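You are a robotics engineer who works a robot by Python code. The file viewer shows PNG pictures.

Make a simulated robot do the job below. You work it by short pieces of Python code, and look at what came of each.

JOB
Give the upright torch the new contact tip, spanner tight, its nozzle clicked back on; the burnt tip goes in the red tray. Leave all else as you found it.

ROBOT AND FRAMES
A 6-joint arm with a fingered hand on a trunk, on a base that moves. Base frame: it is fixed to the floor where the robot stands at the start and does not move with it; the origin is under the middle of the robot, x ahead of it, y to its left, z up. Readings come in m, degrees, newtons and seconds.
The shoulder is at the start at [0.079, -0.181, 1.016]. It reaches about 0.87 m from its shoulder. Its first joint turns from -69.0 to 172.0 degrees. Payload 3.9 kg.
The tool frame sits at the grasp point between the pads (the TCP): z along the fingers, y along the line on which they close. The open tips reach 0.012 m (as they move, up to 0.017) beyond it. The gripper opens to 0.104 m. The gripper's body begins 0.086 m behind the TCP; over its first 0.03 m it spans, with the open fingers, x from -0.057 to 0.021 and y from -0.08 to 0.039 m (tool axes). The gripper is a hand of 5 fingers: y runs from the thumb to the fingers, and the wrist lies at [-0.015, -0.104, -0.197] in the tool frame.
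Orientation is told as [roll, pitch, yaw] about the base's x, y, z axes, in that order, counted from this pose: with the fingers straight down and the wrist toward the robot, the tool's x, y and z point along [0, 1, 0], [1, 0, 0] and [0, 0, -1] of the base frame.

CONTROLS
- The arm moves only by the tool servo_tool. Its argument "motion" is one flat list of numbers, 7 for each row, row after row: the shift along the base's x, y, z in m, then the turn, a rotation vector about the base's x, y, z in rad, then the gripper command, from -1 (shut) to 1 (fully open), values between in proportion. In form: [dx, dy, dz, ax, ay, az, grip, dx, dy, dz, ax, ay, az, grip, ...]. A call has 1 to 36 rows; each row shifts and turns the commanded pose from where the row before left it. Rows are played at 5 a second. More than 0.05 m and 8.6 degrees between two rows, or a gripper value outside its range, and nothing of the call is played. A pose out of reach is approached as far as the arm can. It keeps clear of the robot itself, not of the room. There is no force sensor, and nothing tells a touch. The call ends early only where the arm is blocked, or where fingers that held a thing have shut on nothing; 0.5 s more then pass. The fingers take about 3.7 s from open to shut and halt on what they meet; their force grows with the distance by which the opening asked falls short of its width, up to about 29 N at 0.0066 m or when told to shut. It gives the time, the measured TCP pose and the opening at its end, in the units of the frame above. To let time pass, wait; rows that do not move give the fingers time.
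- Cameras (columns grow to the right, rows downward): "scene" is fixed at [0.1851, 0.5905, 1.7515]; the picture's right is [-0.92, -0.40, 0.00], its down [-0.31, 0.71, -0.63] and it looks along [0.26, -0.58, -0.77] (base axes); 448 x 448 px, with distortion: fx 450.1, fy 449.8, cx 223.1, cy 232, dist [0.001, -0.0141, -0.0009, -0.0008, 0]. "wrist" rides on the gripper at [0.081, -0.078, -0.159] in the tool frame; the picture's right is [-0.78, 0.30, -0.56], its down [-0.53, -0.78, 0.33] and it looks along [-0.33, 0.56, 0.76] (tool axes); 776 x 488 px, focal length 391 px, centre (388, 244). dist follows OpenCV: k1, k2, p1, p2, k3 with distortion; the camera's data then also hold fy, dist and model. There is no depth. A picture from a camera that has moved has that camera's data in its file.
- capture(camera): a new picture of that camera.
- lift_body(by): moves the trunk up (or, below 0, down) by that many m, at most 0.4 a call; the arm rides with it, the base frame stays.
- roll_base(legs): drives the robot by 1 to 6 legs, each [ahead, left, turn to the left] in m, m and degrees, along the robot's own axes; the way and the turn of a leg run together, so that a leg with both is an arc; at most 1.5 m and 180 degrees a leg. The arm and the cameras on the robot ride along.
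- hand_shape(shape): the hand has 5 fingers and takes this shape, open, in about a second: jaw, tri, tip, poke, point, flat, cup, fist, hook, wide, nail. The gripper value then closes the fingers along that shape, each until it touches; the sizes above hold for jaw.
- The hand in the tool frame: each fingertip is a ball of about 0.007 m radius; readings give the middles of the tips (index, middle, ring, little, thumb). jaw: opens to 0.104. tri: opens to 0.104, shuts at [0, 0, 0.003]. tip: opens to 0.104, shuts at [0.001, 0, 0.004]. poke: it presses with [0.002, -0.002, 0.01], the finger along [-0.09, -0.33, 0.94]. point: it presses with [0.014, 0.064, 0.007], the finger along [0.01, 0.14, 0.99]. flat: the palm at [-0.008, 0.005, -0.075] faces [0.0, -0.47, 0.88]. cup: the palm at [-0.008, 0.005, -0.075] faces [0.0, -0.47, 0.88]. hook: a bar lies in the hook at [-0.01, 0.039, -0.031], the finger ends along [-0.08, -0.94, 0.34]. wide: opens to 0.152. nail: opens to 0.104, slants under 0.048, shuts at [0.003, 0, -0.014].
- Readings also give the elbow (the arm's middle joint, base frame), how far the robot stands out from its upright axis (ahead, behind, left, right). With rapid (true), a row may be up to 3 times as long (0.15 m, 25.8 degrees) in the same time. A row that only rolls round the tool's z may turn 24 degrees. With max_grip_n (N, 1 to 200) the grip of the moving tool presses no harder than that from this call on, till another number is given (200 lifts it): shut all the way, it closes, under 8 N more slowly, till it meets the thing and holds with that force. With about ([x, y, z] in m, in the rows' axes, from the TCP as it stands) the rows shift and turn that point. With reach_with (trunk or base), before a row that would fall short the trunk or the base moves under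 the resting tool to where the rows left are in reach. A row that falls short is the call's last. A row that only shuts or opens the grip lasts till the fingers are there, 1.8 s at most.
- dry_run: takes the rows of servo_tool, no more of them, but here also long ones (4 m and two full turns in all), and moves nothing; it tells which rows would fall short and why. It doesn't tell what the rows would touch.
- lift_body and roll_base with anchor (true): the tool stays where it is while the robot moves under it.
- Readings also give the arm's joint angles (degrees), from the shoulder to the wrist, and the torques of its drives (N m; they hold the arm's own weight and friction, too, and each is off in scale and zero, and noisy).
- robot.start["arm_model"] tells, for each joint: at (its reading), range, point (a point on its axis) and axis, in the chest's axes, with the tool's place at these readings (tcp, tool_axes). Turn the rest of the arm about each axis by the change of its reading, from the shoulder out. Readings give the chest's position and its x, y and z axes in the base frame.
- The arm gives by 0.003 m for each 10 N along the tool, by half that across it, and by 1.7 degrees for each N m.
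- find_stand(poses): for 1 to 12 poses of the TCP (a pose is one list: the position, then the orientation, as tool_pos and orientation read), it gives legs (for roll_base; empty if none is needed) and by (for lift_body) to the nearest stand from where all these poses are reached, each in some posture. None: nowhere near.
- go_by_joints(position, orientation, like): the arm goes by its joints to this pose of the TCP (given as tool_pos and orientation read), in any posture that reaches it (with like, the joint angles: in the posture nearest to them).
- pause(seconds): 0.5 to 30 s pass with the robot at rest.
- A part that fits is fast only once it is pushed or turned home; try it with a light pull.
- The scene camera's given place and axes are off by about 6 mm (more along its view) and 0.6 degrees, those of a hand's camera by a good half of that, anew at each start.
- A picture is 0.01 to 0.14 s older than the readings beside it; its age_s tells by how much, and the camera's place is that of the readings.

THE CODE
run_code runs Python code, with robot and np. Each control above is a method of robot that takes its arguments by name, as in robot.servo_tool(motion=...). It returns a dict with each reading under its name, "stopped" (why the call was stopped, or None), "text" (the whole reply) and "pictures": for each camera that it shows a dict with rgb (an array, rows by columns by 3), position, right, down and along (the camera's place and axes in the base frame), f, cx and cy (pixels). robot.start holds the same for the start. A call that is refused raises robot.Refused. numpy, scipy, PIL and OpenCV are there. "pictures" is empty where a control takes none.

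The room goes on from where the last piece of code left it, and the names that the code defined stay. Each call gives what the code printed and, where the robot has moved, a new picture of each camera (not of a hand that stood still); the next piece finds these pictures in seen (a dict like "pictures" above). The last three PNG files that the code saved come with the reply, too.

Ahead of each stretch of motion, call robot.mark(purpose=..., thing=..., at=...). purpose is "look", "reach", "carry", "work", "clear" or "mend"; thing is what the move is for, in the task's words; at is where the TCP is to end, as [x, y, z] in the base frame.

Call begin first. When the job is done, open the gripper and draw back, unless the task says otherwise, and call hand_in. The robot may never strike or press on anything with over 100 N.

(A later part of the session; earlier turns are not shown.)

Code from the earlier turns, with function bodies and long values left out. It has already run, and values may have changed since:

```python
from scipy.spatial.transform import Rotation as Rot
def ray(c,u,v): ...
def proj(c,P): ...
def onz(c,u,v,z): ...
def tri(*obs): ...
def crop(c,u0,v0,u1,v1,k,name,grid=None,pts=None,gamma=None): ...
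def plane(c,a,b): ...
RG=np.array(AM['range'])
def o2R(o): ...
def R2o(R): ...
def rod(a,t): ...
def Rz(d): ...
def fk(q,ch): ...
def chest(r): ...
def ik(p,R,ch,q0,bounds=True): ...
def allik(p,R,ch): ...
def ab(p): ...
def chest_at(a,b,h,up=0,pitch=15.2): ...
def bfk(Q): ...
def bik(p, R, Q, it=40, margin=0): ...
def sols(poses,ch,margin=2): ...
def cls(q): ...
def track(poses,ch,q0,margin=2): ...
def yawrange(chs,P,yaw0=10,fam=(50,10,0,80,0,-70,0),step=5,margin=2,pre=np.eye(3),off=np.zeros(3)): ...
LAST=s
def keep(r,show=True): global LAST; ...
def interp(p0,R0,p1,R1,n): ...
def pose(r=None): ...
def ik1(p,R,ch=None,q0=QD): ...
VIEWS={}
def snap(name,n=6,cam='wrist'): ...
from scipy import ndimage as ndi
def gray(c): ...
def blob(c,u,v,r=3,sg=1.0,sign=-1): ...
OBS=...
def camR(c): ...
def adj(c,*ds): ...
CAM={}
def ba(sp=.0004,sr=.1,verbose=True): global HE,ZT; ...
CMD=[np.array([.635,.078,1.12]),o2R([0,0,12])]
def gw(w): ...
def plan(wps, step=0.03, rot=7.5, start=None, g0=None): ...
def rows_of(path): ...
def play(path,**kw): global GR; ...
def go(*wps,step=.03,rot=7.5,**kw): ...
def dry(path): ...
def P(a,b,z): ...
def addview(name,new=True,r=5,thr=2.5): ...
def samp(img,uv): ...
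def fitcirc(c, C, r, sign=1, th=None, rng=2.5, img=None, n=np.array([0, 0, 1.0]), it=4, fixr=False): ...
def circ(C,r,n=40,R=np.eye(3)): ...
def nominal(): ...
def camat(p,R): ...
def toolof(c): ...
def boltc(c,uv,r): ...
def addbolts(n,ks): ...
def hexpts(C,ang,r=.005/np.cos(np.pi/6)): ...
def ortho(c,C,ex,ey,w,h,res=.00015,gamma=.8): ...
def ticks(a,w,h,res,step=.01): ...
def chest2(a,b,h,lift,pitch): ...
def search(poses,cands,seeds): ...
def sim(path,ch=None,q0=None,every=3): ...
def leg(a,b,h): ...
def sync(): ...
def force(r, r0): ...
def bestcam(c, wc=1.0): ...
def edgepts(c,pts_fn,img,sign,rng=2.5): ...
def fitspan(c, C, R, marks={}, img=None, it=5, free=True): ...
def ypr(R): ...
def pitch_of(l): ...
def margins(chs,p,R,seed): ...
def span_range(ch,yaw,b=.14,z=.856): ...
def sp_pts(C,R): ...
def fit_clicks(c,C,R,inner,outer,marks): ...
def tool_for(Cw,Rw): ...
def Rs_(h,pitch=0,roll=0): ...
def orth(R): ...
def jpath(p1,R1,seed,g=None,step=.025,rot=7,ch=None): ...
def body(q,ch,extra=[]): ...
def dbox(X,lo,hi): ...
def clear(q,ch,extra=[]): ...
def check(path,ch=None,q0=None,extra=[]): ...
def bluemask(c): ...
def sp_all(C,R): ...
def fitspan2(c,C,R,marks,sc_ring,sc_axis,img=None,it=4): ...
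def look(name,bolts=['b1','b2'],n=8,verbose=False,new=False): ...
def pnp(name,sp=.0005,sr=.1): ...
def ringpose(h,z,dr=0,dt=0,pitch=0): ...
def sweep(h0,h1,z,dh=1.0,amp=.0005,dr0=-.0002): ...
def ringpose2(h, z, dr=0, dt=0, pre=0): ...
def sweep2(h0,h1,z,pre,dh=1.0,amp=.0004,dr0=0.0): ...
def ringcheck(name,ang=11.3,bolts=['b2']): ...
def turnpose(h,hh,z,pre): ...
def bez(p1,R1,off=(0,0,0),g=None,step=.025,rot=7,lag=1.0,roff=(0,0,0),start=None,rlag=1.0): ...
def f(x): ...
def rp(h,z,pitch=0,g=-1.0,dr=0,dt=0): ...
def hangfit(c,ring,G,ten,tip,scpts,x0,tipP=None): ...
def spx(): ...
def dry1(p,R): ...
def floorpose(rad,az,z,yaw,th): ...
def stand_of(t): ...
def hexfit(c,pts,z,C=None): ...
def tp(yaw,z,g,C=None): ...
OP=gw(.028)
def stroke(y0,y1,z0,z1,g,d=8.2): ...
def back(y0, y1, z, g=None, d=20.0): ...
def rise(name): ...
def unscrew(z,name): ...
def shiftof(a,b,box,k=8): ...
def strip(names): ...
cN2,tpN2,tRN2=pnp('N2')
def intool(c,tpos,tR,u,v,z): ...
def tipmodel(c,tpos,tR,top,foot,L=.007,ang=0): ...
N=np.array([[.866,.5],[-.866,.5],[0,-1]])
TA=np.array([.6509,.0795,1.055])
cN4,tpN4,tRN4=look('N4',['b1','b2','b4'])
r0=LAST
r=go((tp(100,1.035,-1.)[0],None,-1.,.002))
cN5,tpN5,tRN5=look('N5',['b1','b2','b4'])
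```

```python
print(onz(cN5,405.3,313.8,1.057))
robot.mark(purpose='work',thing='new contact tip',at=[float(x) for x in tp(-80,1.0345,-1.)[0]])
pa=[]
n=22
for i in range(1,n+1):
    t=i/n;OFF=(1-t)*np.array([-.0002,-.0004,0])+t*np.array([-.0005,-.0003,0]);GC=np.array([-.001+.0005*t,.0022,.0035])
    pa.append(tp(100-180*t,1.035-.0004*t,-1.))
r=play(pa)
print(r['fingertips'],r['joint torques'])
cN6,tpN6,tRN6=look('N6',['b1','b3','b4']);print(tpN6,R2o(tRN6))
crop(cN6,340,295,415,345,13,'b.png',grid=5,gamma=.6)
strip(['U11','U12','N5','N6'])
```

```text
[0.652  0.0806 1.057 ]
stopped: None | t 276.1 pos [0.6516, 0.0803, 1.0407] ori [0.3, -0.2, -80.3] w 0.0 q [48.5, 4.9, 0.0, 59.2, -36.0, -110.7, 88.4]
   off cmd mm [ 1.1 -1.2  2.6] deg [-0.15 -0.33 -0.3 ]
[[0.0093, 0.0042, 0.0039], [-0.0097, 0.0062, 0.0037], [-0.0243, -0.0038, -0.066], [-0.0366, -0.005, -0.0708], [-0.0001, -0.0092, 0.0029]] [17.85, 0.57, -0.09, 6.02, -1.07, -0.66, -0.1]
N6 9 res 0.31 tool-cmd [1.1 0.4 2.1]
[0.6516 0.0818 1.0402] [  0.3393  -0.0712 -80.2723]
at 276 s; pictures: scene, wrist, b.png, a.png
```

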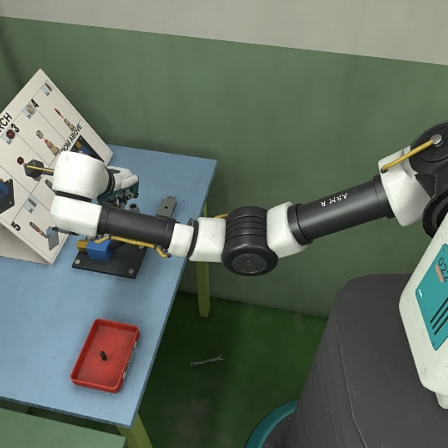

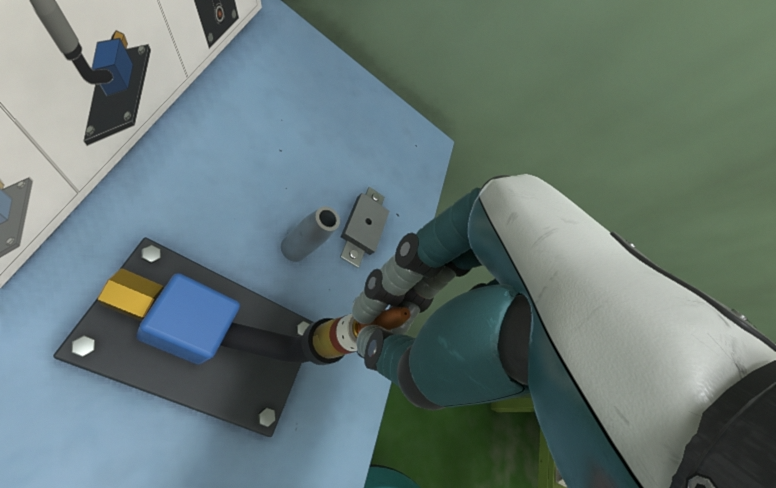

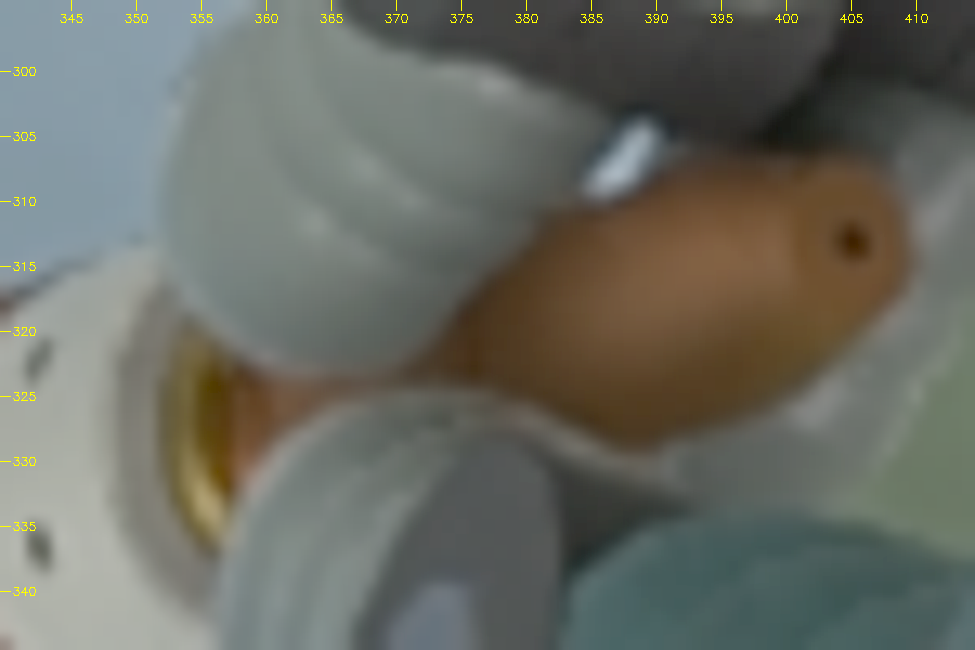

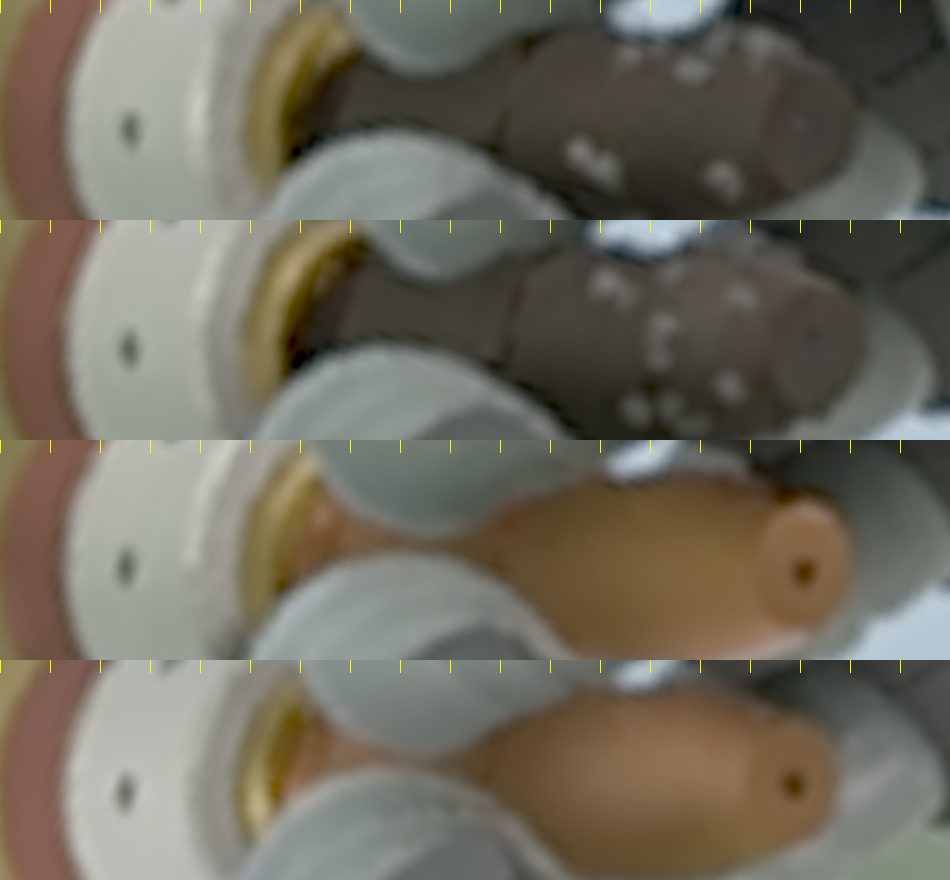

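```python
r0=LAST
r=go((CMD[0]+[0,0,.0048],None,-1.,.0025))
print(force(r,r0),r['fingertips'])
snap('N7',6);strip(['N5','N6','N7'])
```

```text
stopped: None | t 276.8 pos [0.6502, 0.0814, 1.0407] ori [0.0, 0.0, -80.1] w 0.0 q [48.7, 4.8, 0.0, 59.1, -36.0, -111.0, 88.1]
   off cmd mm [-0.3 -0.1 -2.2] deg [ 0.   0.  -0.1]
[-1.5 -1.3 -7.7] [[0.0102, 0.0033, 0.0048], [-0.0097, 0.0062, 0.0037], [-0.0243, -0.0038, -0.066], [-0.0366, -0.005, -0.0708], [0.0007, -0.0089, 0.0025]]
at 277 s; pictures: scene, wrist, a.png
```

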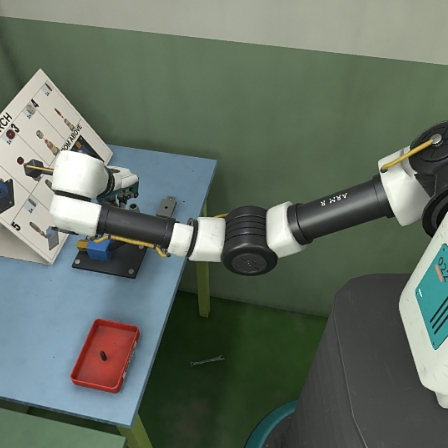

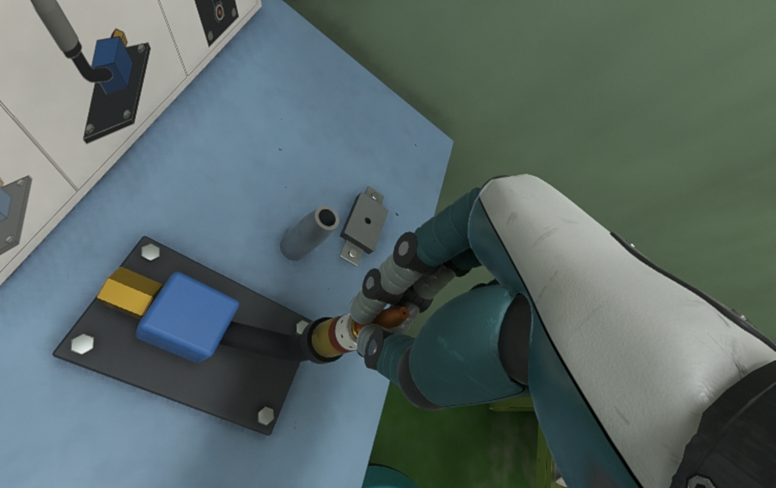

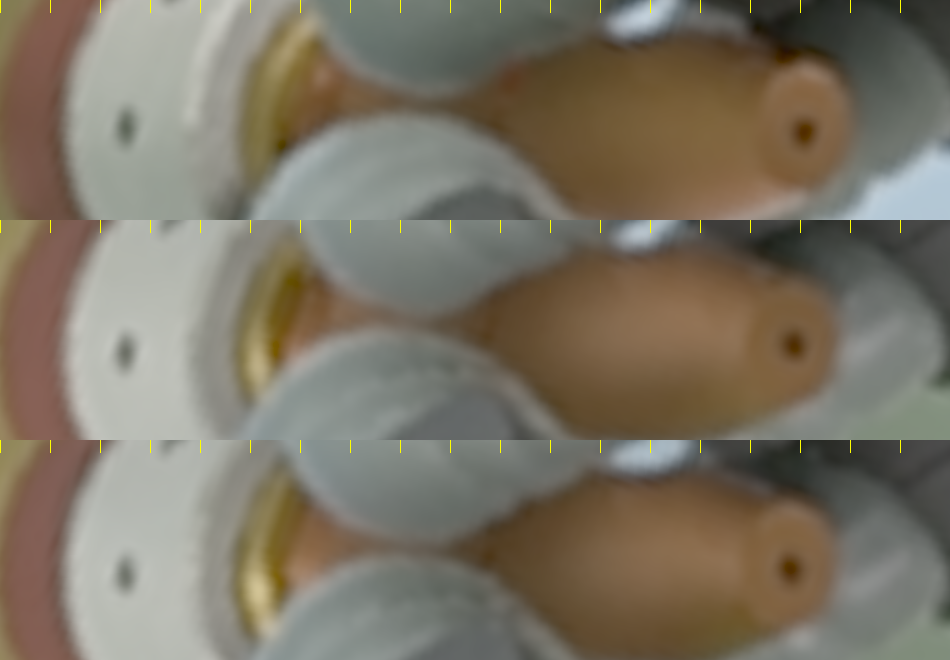

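```python
GC=np.array([0,.0025,.0035]);OFF=np.array([-.0002,-.0002,0])
NST=1
def screw(z,name,y0=100,y1=-80):
    global NST
    yc=R2o(CMD[1])[2]
    r=play(back(yc,y0,z))
    snap(name+'o',3)
    r=play([tp(y0,z,-1.)]+stroke(y0,y1,z,z-.0004*abs(y1-y0)/180,-1.))
    NST+=abs(y1-y0)/180
    print(NST,np.array(r['fingertips'])[[0,1,4]].tolist(),r['joint torques'])
    snap(name,3);return r
for i,z in enumerate((1.035,1.0346,1.0342)):
    r=screw(z,'T%d'%(i+2))
    if r['stopped']: break
strip(['T2o','T3o','T4o','T3','T4'])
```

```text
stopped: None | t 280.7 pos [0.6508, 0.0768, 1.0403] ori [0.1, 0.0, 99.8] w 0.0262 q [54.4, 28.8, 0.0, 55.2, 57.1, -109.3, -78.6]
   off cmd mm [-0.3 -0.   1.8] deg [-0.02  0.1  -0.2 ]
stopped: None | t 286.8 pos [0.6509, 0.0813, 1.0392] ori [-0.1, 0.0, -80.4] w 0.0005 q [48.7, 4.9, 0.0, 58.9, -35.8, -110.9, 88.4]
   off cmd mm [ 0.6 -0.5  1.1] deg [-0.02  0.1  -0.4 ]
2.0 [[0.0084, 0.0069, 0.0041], [-0.0091, 0.0068, 0.0027], [-0.0001, -0.0081, 0.0034]] [19.35, 2.8, -0.09, 6.15, -1.98, -0.68, -0.04]
stopped: None | t 290.7 pos [0.6509, 0.0757, 1.0412] ori [0.2, -0.1, 99.9] w 0.0276 q [54.2, 28.9, 0.0, 55.5, 57.4, -109.4, -78.6]
   off cmd mm [-0.2 -1.1  3.1] deg [ 0.06  0.21 -0.1 ]
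stopped: None | t 296.9 pos [0.6505, 0.0827, 1.0397] ori [0.4, -0.2, -80.2] w 0.0001 q [48.3, 4.8, 0.0, 59.7, -36.0, -110.7, 88.3]
   off cmd mm [0.2 0.9 2. ] deg [-0.13 -0.43 -0.2 ]
3.0 [[0.0097, 0.0007, 0.0036], [-0.0096, 0.0089, 0.0039], [0.001, -0.0068, 0.0013]] [17.99, 3.67, -0.13, 6.07, -1.84, -1.16, -0.07]
stopped: None | t 300.6 pos [0.6515, 0.0765, 1.04] ori [0.0, 0.1, 99.9] w 0.0284 q [54.2, 28.8, 0.0, 55.5, 57.1, -109.4, -78.6]
   off cmd mm [ 0.4 -0.3  2.3] deg [-0.1  -0.02 -0.1 ]
stopped: None | t 307.0 pos [0.6503, 0.082, 1.0404] ori [0.2, -0.2, -80.5] w 0.0 q [48.6, 4.8, 0.0, 59.0, -36.1, -110.9, 88.6]
   off cmd mm [0.  0.2 3.1] deg [-0.16 -0.23 -0.5 ]
4.0 [[0.0088, 0.0051, 0.0037], [-0.01, 0.0071, 0.0047], [-0.0004, -0.0082, 0.0026]] [18.88, 2.09, -0.14, 5.71, -1.7, -0.76, -0.08]
at 307 s; pictures: scene, wrist, a.png
```

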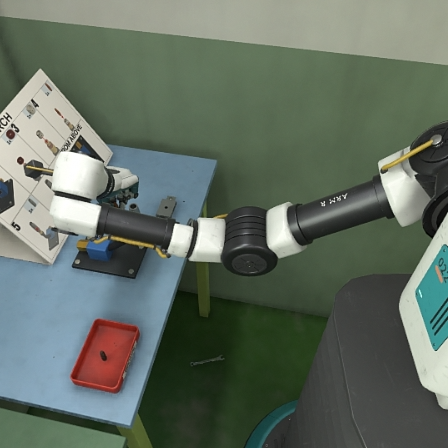

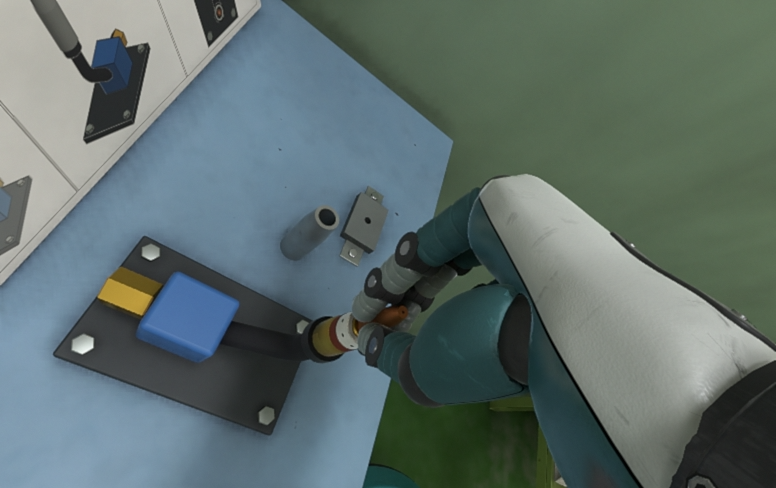

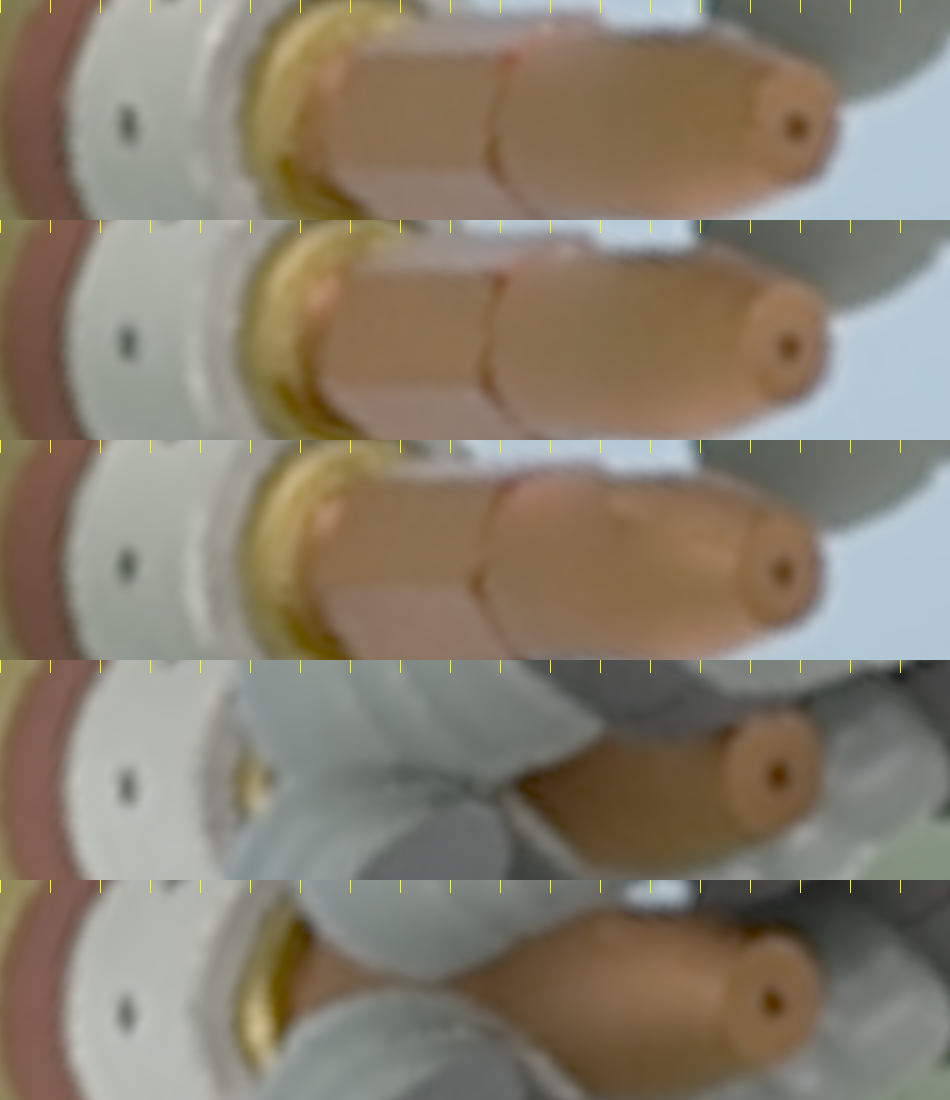

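```python
CMD[0]=CMD[0]+np.array([0,0,.0018])
for i,z in enumerate((1.0345,1.034,1.0335,1.033)):
    r=screw(z,'T%d'%(i+5))
    if r['stopped']: break
strip(['T5o','T6o','T7o','T8o','T8'])
```

```text
stopped: None | t 310.7 pos [0.6499, 0.0749, 1.0397] ori [0.2, -0.1, 99.8] w 0.0296 q [54.1, 29.0, 0.0, 55.4, 57.4, -109.3, -78.7]
   off cmd mm [-1.2 -1.9  1.7] deg [ 0.06  0.21 -0.2 ]
stopped: None | t 316.8 pos [0.6509, 0.0821, 1.0389] ori [0.3, -0.1, -80.6] w 0.0 q [48.4, 4.7, 0.0, 59.3, -36.2, -110.7, 88.6]
   off cmd mm [0.6 0.3 1.3] deg [-0.05 -0.31 -0.6 ]
5.0 [[0.0097, 0.0019, 0.0041], [-0.0096, 0.0083, 0.003], [-0.0008, -0.0084, 0.0028]] [19.24, 1.95, -0.07, 6.35, -1.96, -0.88, -0.04]
stopped: None | t 320.5 pos [0.6508, 0.0757, 1.0385] ori [0.2, -0.2, 100.0] w 0.0297 q [54.0, 29.0, 0.0, 55.4, 57.5, -109.2, -78.8]
   off cmd mm [-0.3 -1.1  1. ] deg [0.16 0.23 0.  ]
stopped: None | t 326.8 pos [0.6507, 0.0813, 1.0391] ori [0.3, -0.4, -80.2] w 0.0001 q [48.2, 4.7, 0.0, 59.6, -36.3, -110.6, 88.4]
   off cmd mm [ 0.4 -0.5  2. ] deg [-0.34 -0.36 -0.2 ]
6.0 [[0.0091, 0.0043, 0.0044], [-0.0089, 0.0083, 0.0038], [0.0003, -0.0081, 0.0024]] [17.68, 1.91, -0.08, 5.9, -1.64, -1.45, -0.19]
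stopped: None | t 330.7 pos [0.6501, 0.0757, 1.0384] ori [0.3, 0.0, 99.7] w 0.0299 q [54.0, 28.9, 0.0, 55.5, 57.2, -109.3, -78.5]
   off cmd mm [-1.  -1.1  1.4] deg [-0.05  0.3  -0.3 ]
stopped: None | t 337.0 pos [0.6504, 0.08, 1.0399] ori [0.4, 0.0, -80.0] w 0.0014 q [48.2, 4.9, 0.0, 59.8, -35.9, -110.7, 88.2]
   off cmd mm [ 0.1 -1.8  3.3] deg [ 0.07 -0.39  0.  ]
7.0 [[0.0095, 0.005, 0.004], [-0.0076, 0.0075, 0.0041], [0.0021, -0.0088, 0.0018]] [17.65, 0.87, -0.07, 5.68, -1.28, -0.78, -0.07]
stopped: None | t 340.9 pos [0.6501, 0.0754, 1.0403] ori [0.2, -0.1, 99.9] w 0.0301 q [54.0, 28.9, 0.0, 55.6, 57.3, -109.3, -78.6]
   off cmd mm [-1.  -1.4  3.8] deg [ 0.06  0.21 -0.1 ]
stopped: None | t 347.4 pos [0.6493, 0.0809, 1.0392] ori [0.6, -0.2, -79.9] w 0.0042 q [47.9, 4.8, 0.0, 60.1, -36.1, -110.5, 88.1]
   off cmd mm [-1.  -0.9  3.1] deg [-0.09 -0.63  0.1 ]
8.0 [[0.0089, 0.0053, 0.0042], [-0.0092, 0.0062, 0.003], [0.0014, -0.0078, 0.0019]] [17.27, 1.83, -0.13, 5.19, -1.54, -1.39, -0.18]
at 347 s; pictures: scene, wrist, a.png
```

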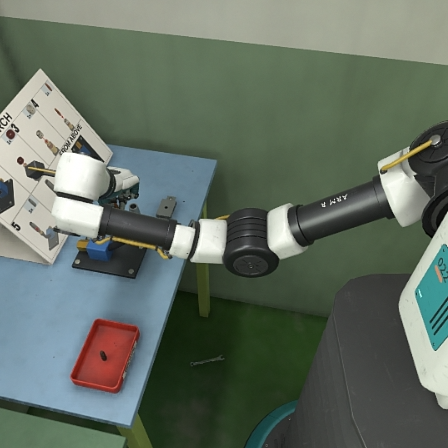

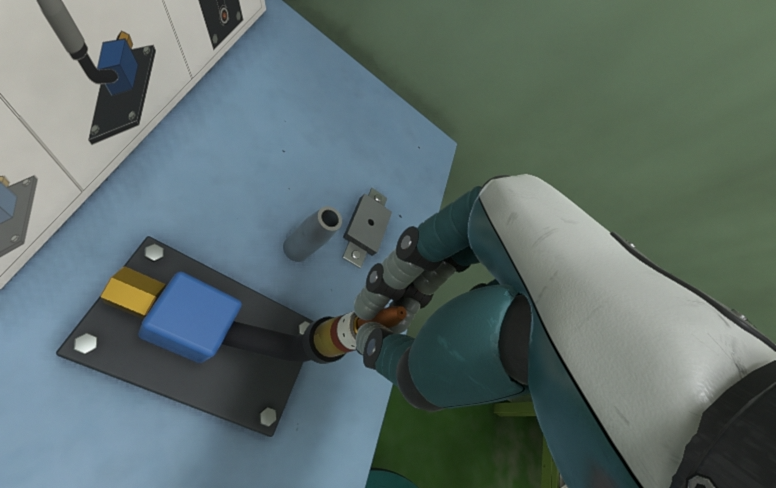

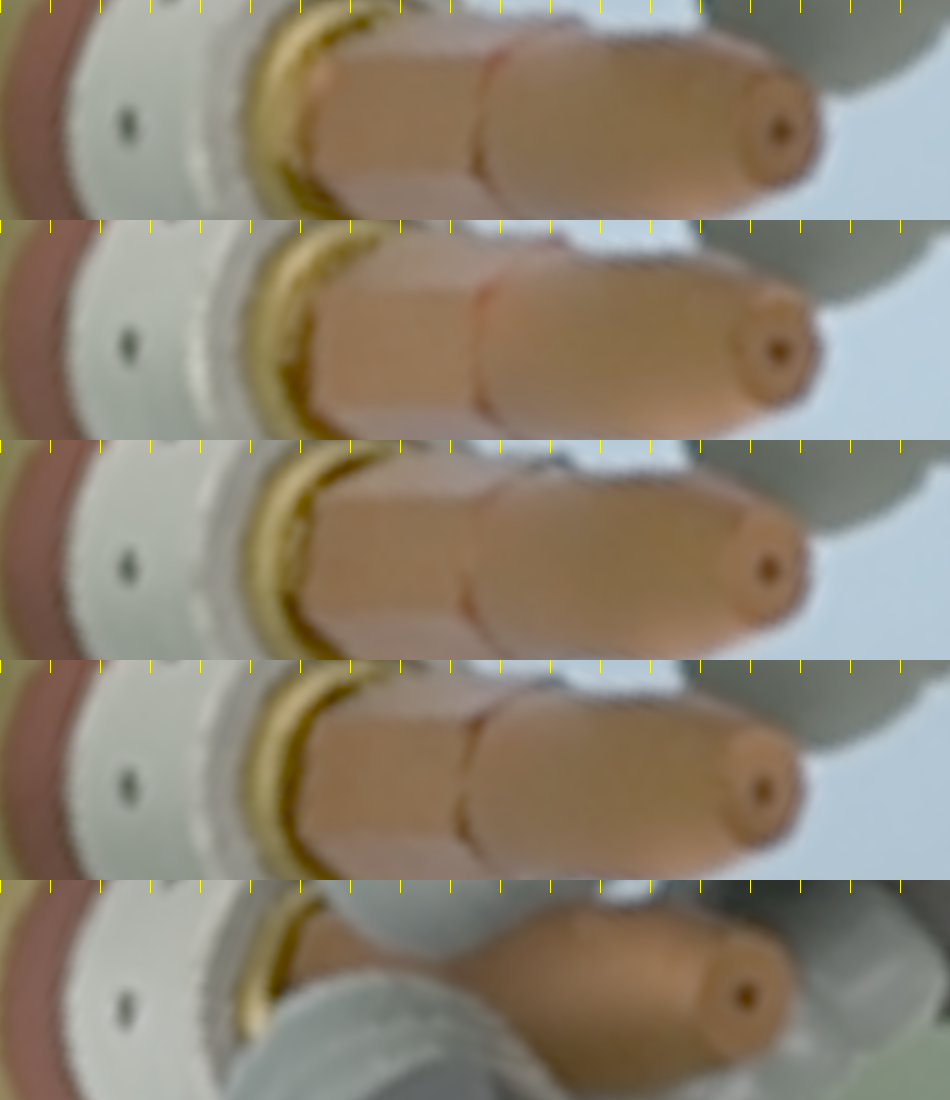

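```python
CMD[0]=CMD[0]+np.array([-.0003,-.0005,.003])
r=screw(1.0322,'T9')
d=pose()[0]-CMD[0]
r=screw(1.0317,'T10')
strip(['T8o','T9o','T10o','T9','T10'])
```

```text
stopped: None | t 351.3 pos [0.6497, 0.0776, 1.0366] ori [0.3, -0.2, 99.9] w 0.0269 q [54.1, 28.8, 0.0, 54.8, 57.2, -108.9, -79.1]
   off cmd mm [-1.4  0.8  0.9] deg [ 0.15  0.33 -0.1 ]
stopped: None | t 357.4 pos [0.6504, 0.0819, 1.0351] ori [0.4, 0.1, -80.0] w 0.0003 q [47.9, 4.8, 0.0, 59.6, -35.7, -110.3, 88.6]
   off cmd mm [ 0.1  0.1 -0.2] deg [ 0.17 -0.38 -0.  ]
9.0 [[0.0102, 0.0046, 0.0046], [-0.0074, 0.0073, 0.0038], [0.0006, -0.0078, 0.0037]] [17.99, 1.46, -0.06, 5.73, -1.38, -0.78, -0.07]
stopped: None | t 361.3 pos [0.6489, 0.0764, 1.0364] ori [0.1, -0.1, 100.0] w 0.03 q [53.6, 28.8, 0.0, 55.7, 57.3, -109.0, -78.9]
   off cmd mm [-2.2 -0.4  1.2] deg [0.08 0.12 0.  ]
stopped: None | t 367.8 pos [0.6512, 0.0817, 1.036] ori [0.4, -0.3, -79.8] w 0.0011 q [47.8, 4.6, 0.0, 59.8, -36.3, -110.1, 88.2]
   off cmd mm [ 0.9 -0.1  1.2] deg [-0.23 -0.45  0.2 ]
10.0 [[0.0087, 0.0037, 0.0028], [-0.0095, 0.0102, 0.0041], [-0.0028, -0.0076, 0.0018]] [17.34, 3.49, -0.09, 5.46, -1.79, -1.82, -0.16]
at 368 s; pictures: scene, wrist, a.png
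```

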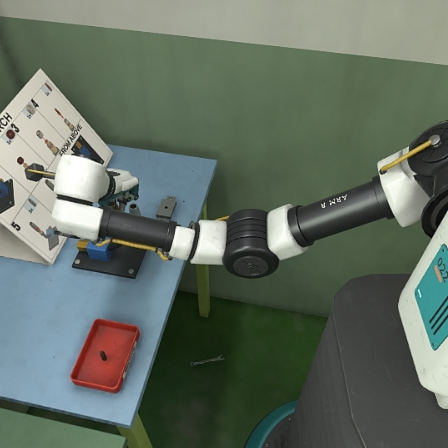

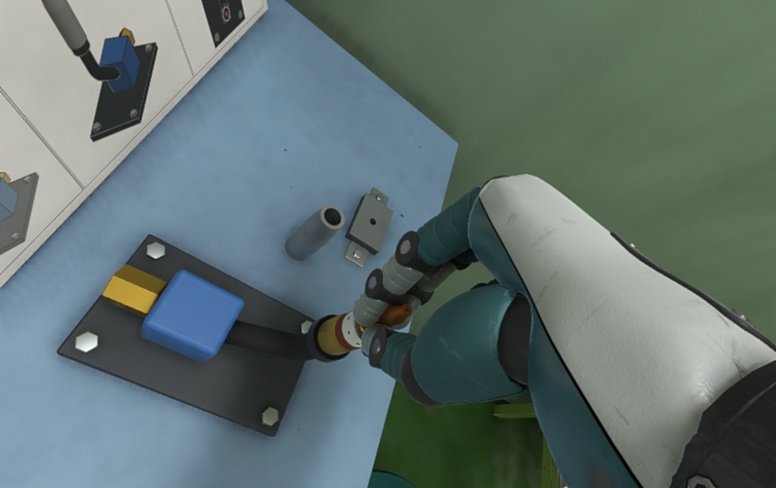

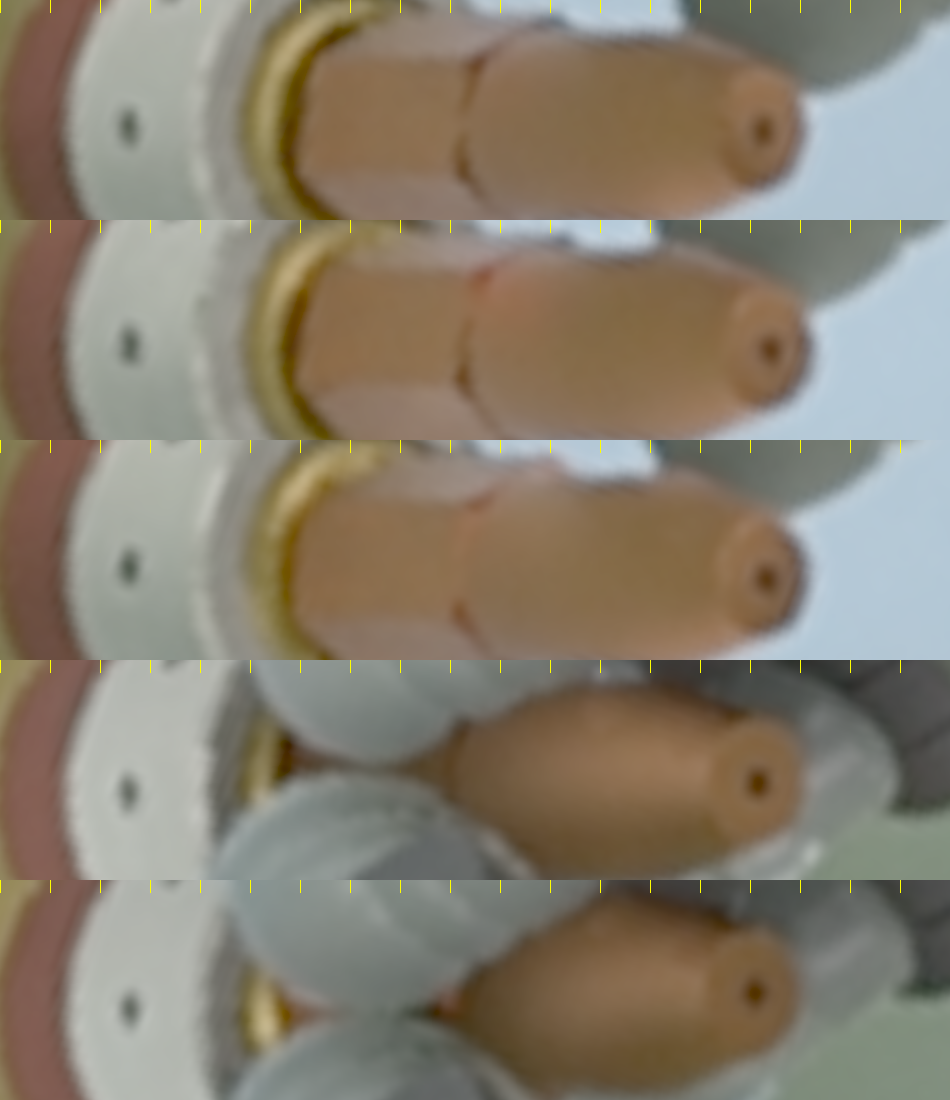

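```python
r=play(back(-80,40,1.031))
cT,tpT,tRT=look('T11o',['b1','b2','b3','b4']);print(tpT,R2o(tRT))
crop(cT,345,295,420,345,13,'a.png',grid=5,gamma=.8)
```

```text
stopped: None | t 371.0 pos [0.647, 0.0775, 1.0353] ori [0.2, 0.2, 39.9] w 0.029 q [29.2, 31.6, 0.0, 93.5, 40.9, -86.1, -11.9]
   off cmd mm [-1.8 -0.2  0.8] deg [ 0.02  0.28 -0.1 ]
T11o b3 no
T11o b4 no
T11o 14 res 0.28 tool-cmd [-2.   1.5  1.1]
[0.6468 0.0792 1.0356] [ 0.0184  0.1777 40.1274]
at 371 s; pictures: scene, wrist, a.png
```

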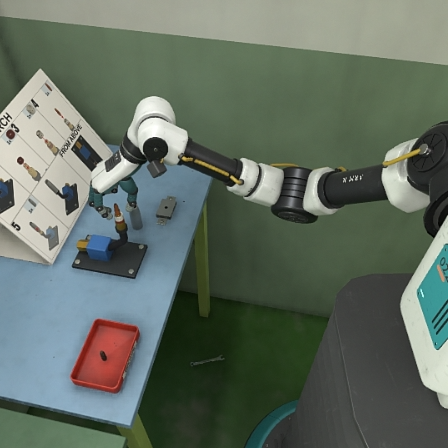

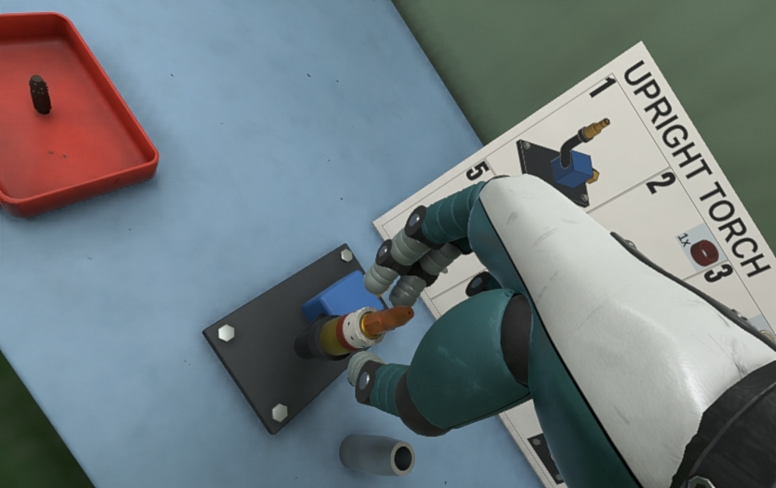

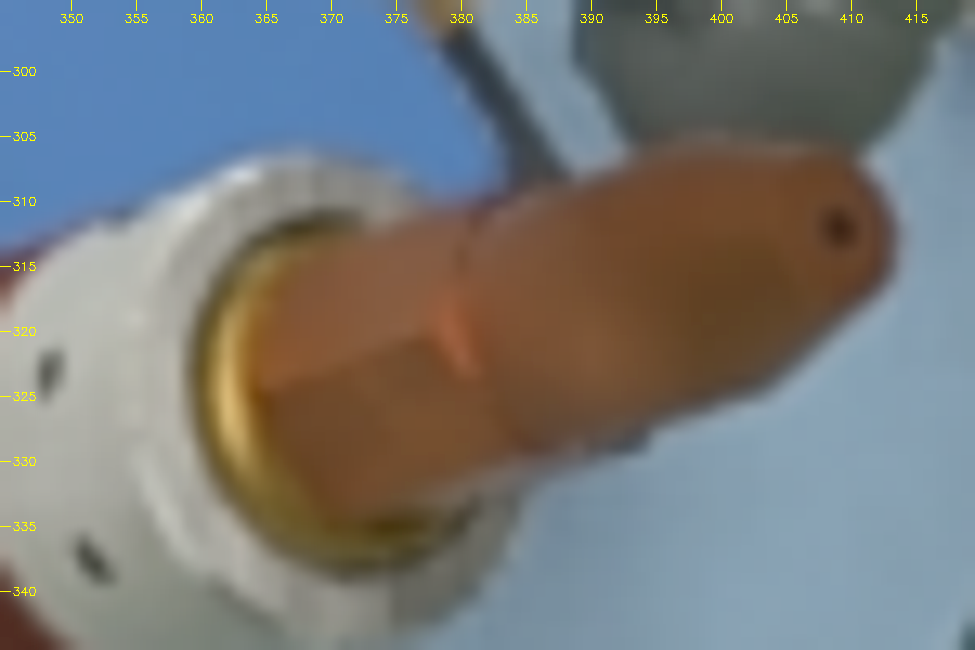

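```python
print(hexfit(cT,[(364,324.7),(369.3,334.3),(366,314.3)],1.0219,TA))
print(hexfit(cT,[(377.6,320.5),(380.5,310.3),(383.5,330.2)],1.0358,TA))
for z in (1.052,1.053,1.054): print(onz(cT,409.1,312.1,z))
def hexang(c,C=None,z0=1.0245,z1=1.0335,show=True):
    C=TA if C is None else C
    im=[ndi.gaussian_filter(c['flt'][:,:,k],.6) for k in range(3)]
    vd=np.degrees(np.arctan2(*(c['position'][:2]-C[:2])[::-1]))
    out=[]
    for a in np.arange(0,60,1.):
        s=0
        for k in range(6):
            t=a+60*k;dd=(t-vd+180)%360-180
            if abs(dd)>48: continue
            e=np.array([np.cos(np.radians(t)),np.sin(np.radians(t))])*.0057
            uv=proj(c,np.array([[C[0]+e[0],C[1]+e[1],z] for z in np.linspace(z0,z1,12)]))
            d=uv[-1]-uv[0];n=np.array([d[1],-d[0]])/np.linalg.norm(d)
            s+=np.linalg.norm([(samp(g,uv+n)-samp(g,uv-n)).mean() for g in im])
        out.append(s)
    out=np.array(out);return float(np.argmax(out)),round(out.max(),1),round(np.median(out),1)
print(hexang(cT))
for n in ['T8o','T9o','T10o']:
    addview(n);addbolts(n,['b1','b2']);c,p,R=pnp(n);print(n,hexang(c))
```

```text
(array([0.6516, 0.08  ]), np.float64(43.177474983942076), np.float64(0.00038362802980995703))
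(array([0.6509, 0.0796]), np.float64(41.40578818970092), np.float64(0.00016469501239324558))
[0.6525 0.0795 1.052 ]
[0.6517 0.0796 1.053 ]
[0.6509 0.0797 1.054 ]
(40.0, np.float64(34.2), np.float64(4.0))
T8o 8 res 0.25 tool-cmd [ 1.1 -1.6  4.6]
T8o (20.0, np.float64(15.4), np.float64(9.0))
T9o 8 res 0.35 tool-cmd [ 1.5 -1.   1.9]
T9o (12.0, np.float64(24.5), np.float64(9.5))
T10o 8 res 0.32 tool-cmd [ 0.4 -1.   1.2]
T10o (15.0, np.float64(19.5), np.float64(6.6))
at 371 s; pictures: none, as the robot has not moved
```

```python
OFF=np.array([.0008,-.0008,0])
r=play(stroke(40,11,1.031,1.0305,OP)+[tp(11,1.0305,-1.)],max_grip_n=16)
r0=r
r=play(stroke(11,-13,1.0305,1.0305,-1.,d=5))
print(r0['joint torques'],r['joint torques'],r0['fingertips'],r['fingertips'])
robot.mark(purpose='clear',thing='new contact tip',at=[.64,.08,1.09])
r=play([(CMD[0].copy(),CMD[1].copy(),OP)])
cT,tpT,tRT=look('T12o',['b1','b2','b3','b4']);print(tpT,R2o(tRT));print(hexang(cT))
crop(cT,345,295,420,345,13,'a.png',grid=5,gamma=.8)
```

```text
stopped: None | t 374.2 pos [0.6465, 0.0783, 1.0343] ori [0.4, 0.0, 11.1] w 0.003 q [27.5, 23.3, 0.0, 97.0, 15.4, -87.9, 13.5]
   off cmd mm [-2.7  0.1  0.3] deg [0.39 0.08 0.1 ]
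stopped: None | t 375.7 pos [0.6462, 0.0807, 1.0331] ori [0.1, -0.1, -12.7] w 0.0026 q [30.0, 14.8, 0.0, 93.3, -6.4, -92.0, 30.8]
   off cmd mm [-3.1  1.4 -0.9] deg [ 0.08 -0.12  0.3 ]
[15.66, 7.21, -0.16, 6.56, -0.95, 1.15, 0.04] [16.02, 6.39, -0.04, 5.78, -1.97, 0.62, 0.03] [[0.0088, 0.0066, 0.0042], [-0.0099, 0.0077, 0.0034], [-0.0256, -0.0071, -0.0592], [-0.0361, -0.0074, -0.066], [0.0, -0.0058, 0.0016]] [[0.0077, 0.0063, 0.0037], [-0.0095, 0.0101, 0.0021], [-0.0253, -0.0039, -0.066], [-0.0373, -0.0053, -0.071], [-0.0028, -0.0063, 0.0016]]
stopped: None | t 377.2 pos [0.6465, 0.0788, 1.0353] ori [0.0, 0.0, -12.9] w 0.0271 q [30.2, 14.8, 0.0, 93.2, -6.6, -92.1, 31.0]
   off cmd mm [-2.8 -0.5  1.3] deg [0.  0.  0.1]
T12o b4 no
T12o 10 res 0.3 tool-cmd [-2.2  1.4  0.8]
[0.647  0.0806 1.0348] [  0.0099  -0.1029 -12.9584]
(36.0, np.float64(25.1), np.float64(5.4))
at 377 s; pictures: scene, wrist, a.png
```

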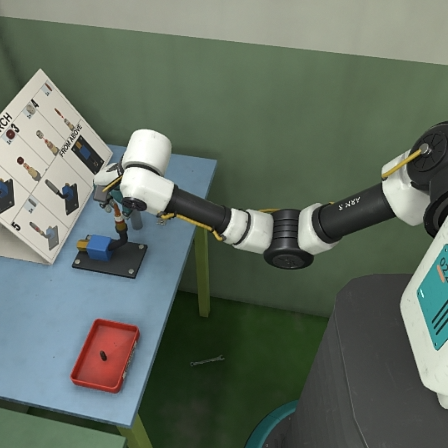

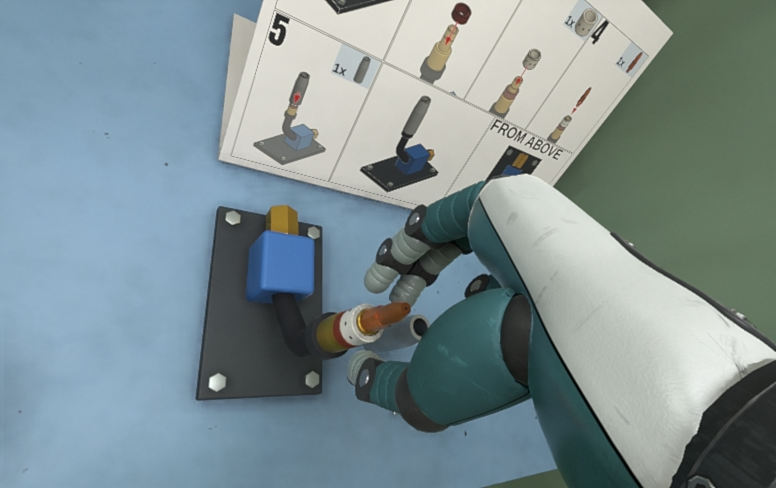

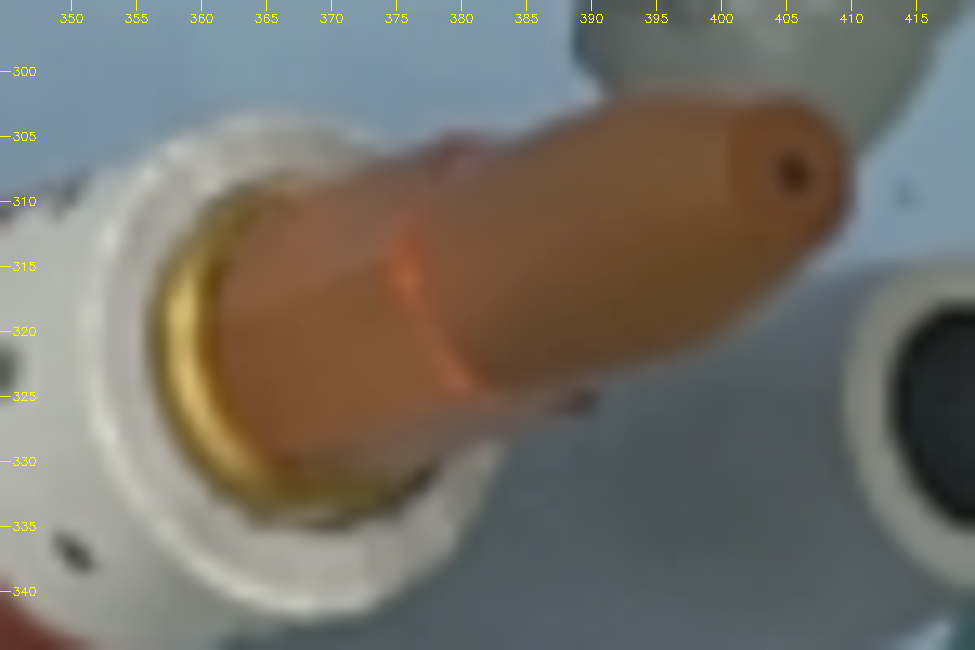

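```python
print(hexfit(cT,[(361,318.8),(365.5,329.6),(365,309.5)],1.0219,TA))
print(hexfit(cT,[(374.3,314.6),(379.5,324.6),(378.5,305),(390,326)],1.0358,TA))
CMD[0]=tpT.copy()-[0,.0006,0]
crop(cN2,60,365,160,465,9,'a.png',grid=10,gamma=.7)
s=snap('US4',10,'scene');crop(s,180,340,240,380,15,'b.png',grid=5,gamma=.7)
```

```text
(array([0.652 , 0.0794]), np.float64(40.32000299941999), np.float64(0.00032091872611517136))
(array([0.6514, 0.0799]), np.float64(41.78732850097526), np.float64(0.0002957635362523525))
at 377 s; pictures: a.png, b.png
```

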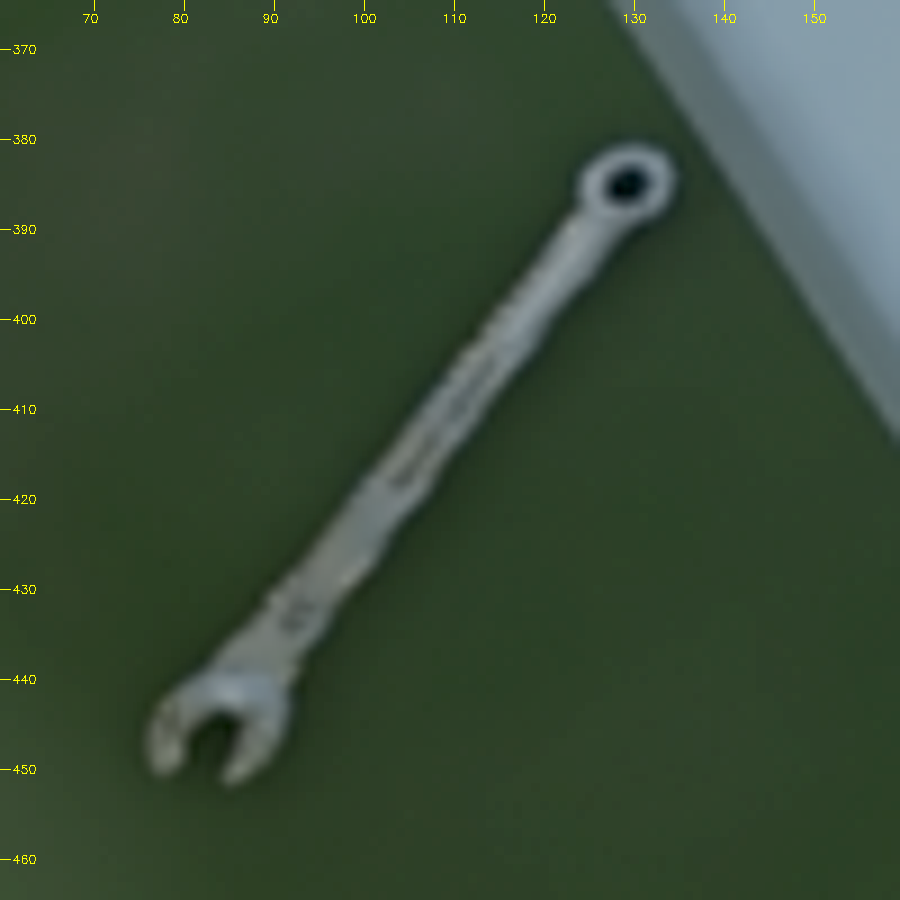

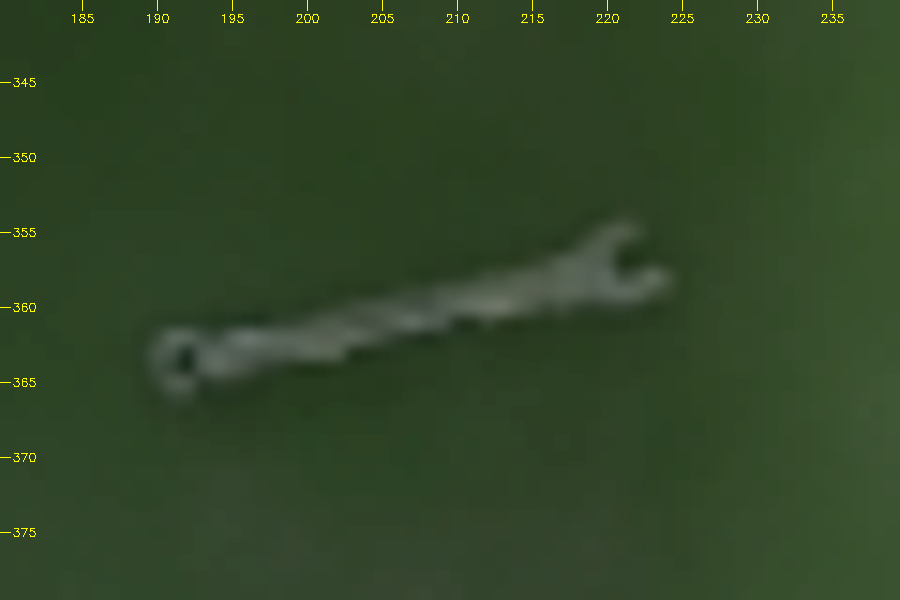

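```python
print(tri((cN2,129.2,384.9),(CAM['S'],191.6,363.5)),tri((cN2,83,446.5),(CAM['S'],221.7,356.6)))
A1=onz(cN2,129.2,384.9,.006);B1=onz(cN2,83,446.5,.004);A2=onz(CAM['S'],191.6,363.5,.005);B2=onz(CAM['S'],221.7,356.6,.004)
for A,B in ((A1,B1),(A2,B2)): print(A,B,np.linalg.norm(A-B),np.degrees(np.arctan2(*(A-B)[1::-1])))
bx,by_,bh=LAST['robot x, y, heading']
pH,RH=floorpose(.35,-55,.54,-93,12)
print(pH,R2o(RH),ab(pH),RH@[-.015,-.104,-.197])
print(RG)
for q0 in ([10,10,0,40,-60,-20,60],[10,10,0,40,60,20,-60],[10,10,0,40,0,-40,90]):
    print(ik1(pH,RH,q0=q0))
a0,b0,_=ab([bx,by_,0]);chD=chest2(a0,b0,bh,-.438,26)
for z in (.1,.03,0.0):
    for q0 in ([10,10,0,40,-60,-20,60],[10,10,0,40,0,-40,90]): print(z,ik1(*floorpose(.335,-55,z,-93,12),ch=chD,q0=q0))
```

```text
(array([ 0.5923, -0.0543,  0.0039]), [0.0007, 0.0007]) (array([ 0.493 , -0.1302,  0.003 ]), [0.0001, 0.0001])
[ 0.5916 -0.0547  0.006 ] [ 0.493  -0.1302  0.004 ] 0.12425324640914459 37.473696339339604
[ 0.5927 -0.0536  0.005 ] [ 0.4929 -0.1298  0.004 ] 0.12551565182655666 37.344259818148004
[ 0.3266 -0.0289  0.54  ] [ -0.   12.  -68.9] [ 0.3134 -0.0962  0.54  ] [-0.0359  0.0513  0.2143]
[[ -66.  170.]
 [ -23.  147.]
 [   0.    0.]
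 [   2.  144.]
 [-164.  164.]
 [-115.  115.]
 [-172.  172.]]
(array([  0.4,   5.4,   0. ,  30.2, -33.9, -36.7, 121.3]), np.float64(0.0))
(array([ 13.7,  22.9,   0. ,  27.8, 163. ,  51.9, 171. ]), np.float64(2.0016))
(array([  0.4,   5.4,   0. ,  30.2, -33.9, -36.7, 121.3]), np.float64(0.0))
0.1 (array([ -1.9,   5.1,   0. ,  66. , -29.6, -44.4, 117.8]), np.float64(0.0))
0.1 (array([ -1.9,   5.1,   0. ,  66. , -29.6, -44.4, 117.8]), np.float64(0.0002))
0.03 (array([ 13.4,   5.1,   0. ,  29.5, -48.1, -27. , 139.2]), np.float64(0.0))
0.03 (array([ 13.4,   5.1,   0. ,  29.5, -48.1, -27. , 139.2]), np.float64(0.0))
0.0 (array([ 27.2,   8.2,   0. ,   3. , -89.7, -16.8, 171. ]), np.float64(0.2661))
0.0 (array([ 27.2,   8.2,   0. ,   3. , -89.7, -16.8, 171. ]), np.float64(0.2661))
at 377 s; pictures: none, as the robot has not moved
```

```python
pH,RH=floorpose(.35,-55,.55,-88,12)
pa=plan([(CMD[0]+[0,0,.036],None,OP,.018)])
p0=pa[-1][0]
# cubic bezier: back over the edge, then down
c1=P(.50,-.06,1.11);c2=P(.33,-.09,1.02)
rv=Rot.from_matrix(RH@CMD[1].T).as_rotvec()
ts=np.linspace(0,1,400);B=np.array([(1-t)**3*p0+3*(1-t)**2*t*c1+3*(1-t)*t*t*c2+t**3*pH for t in ts]);sL=np.r_[0,np.cumsum(np.linalg.norm(np.diff(B,axis=0),axis=1))]
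n=int(np.ceil(sL[-1]/.04))
for i in range(1,n+1):
    j=np.searchsorted(sL,sL[-1]*i/n-1e-9);pa.append((B[j],Rot.from_rotvec(rv*min(1,1.5*i/n)).as_matrix()@CMD[1],OP))
check(pa);dry(pa)
T=track([(a,b) for a,b,*_ in pa],chest(LAST),np.array(LAST['joint angles']),margin=1)
for (q,e),(p,_,_) in zip(T,pa): print(ab(p).round(3),q.round(0))
```

```text
rows 20 ik 0.0572 margin [ 44.  29.  13. 132.   1.  57.] {'torch': -0.017, 'block': 0.123, 'noz': 0.153, 'tray': 0.186, 'table': 0.092, 'wall': 0.36, 'board': 0.228}
would fall short: row 6 (row 6: joint 5 at its end (1 is at the shoulder); short by 0.02 m and 2.0 degrees; another posture of the arm reaches the last pose; with reach_with the robot looks for a place from which the rows are in reach)
fingertips at the last pose, as now bent (base frame): [[0.348, -0.04, 0.542], [0.333, -0.047, 0.542], [0.311, -0.041, 0.608], [0.301, -0.048, 0.614], [0.321, -0.006, 0.552]]
[ 0.65  -0.056  1.053] [ 32.  15.   0.  94.  -6. -94.  30.]
[ 0.65  -0.056  1.071] [ 34.  16.   0.  94.  -6. -97.  30.]
[ 0.61  -0.058  1.078] [  29.   16.    0.  104.   -6. -104.   34.]
[ 0.57  -0.06   1.078] [  25.   17.    0.  112.   -7. -110.   38.]
[ 0.532 -0.064  1.071] [  19.   18.    0.  119.   -7. -114.   43.]
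[ 0.494 -0.067  1.055] [  13.   20.    0.  125.   -7. -114.   49.]
[ 0.462 -0.071  1.032] [   5.   20.    0.  129.   -7. -114.   56.]
[ 0.435 -0.075  1.004] [  -2.   20.    0.  131.   -8. -114.   62.]
[ 0.411 -0.078  0.972] [  -9.   19.    0.  131.   -9. -111.   68.]
[ 0.392 -0.081  0.937] [ -14.   18.    0.  129.  -11. -106.   73.]
[ 0.375 -0.083  0.901] [ -18.   16.    0.  126.  -12. -101.   78.]
[ 0.362 -0.085  0.864] [-20.  14.   0. 121. -13. -97.  83.]
[ 0.351 -0.087  0.824] [-21.  13.   0. 115. -14. -92.  88.]
[ 0.343 -0.089  0.786] [-21.  11.   0. 108. -15. -87.  93.]
[ 0.335 -0.09   0.748] [-22.  10.   0. 101. -16. -80.  94.]
[ 0.329 -0.091  0.706] [-20.   8.   0.  92. -18. -72.  96.]
[ 0.325 -0.092  0.668] [-18.   7.   0.  82. -20. -65.  99.]
[ 0.322 -0.093  0.628] [-15.   7.   0.  71. -22. -57. 102.]
[ 0.32  -0.093  0.588] [-10.   6.   0.  56. -26. -49. 106.]
[ 0.318 -0.094  0.55 ] [ -3.   6.   0.  37. -32. -38. 115.]
at 377 s; pictures: scene, wrist
```

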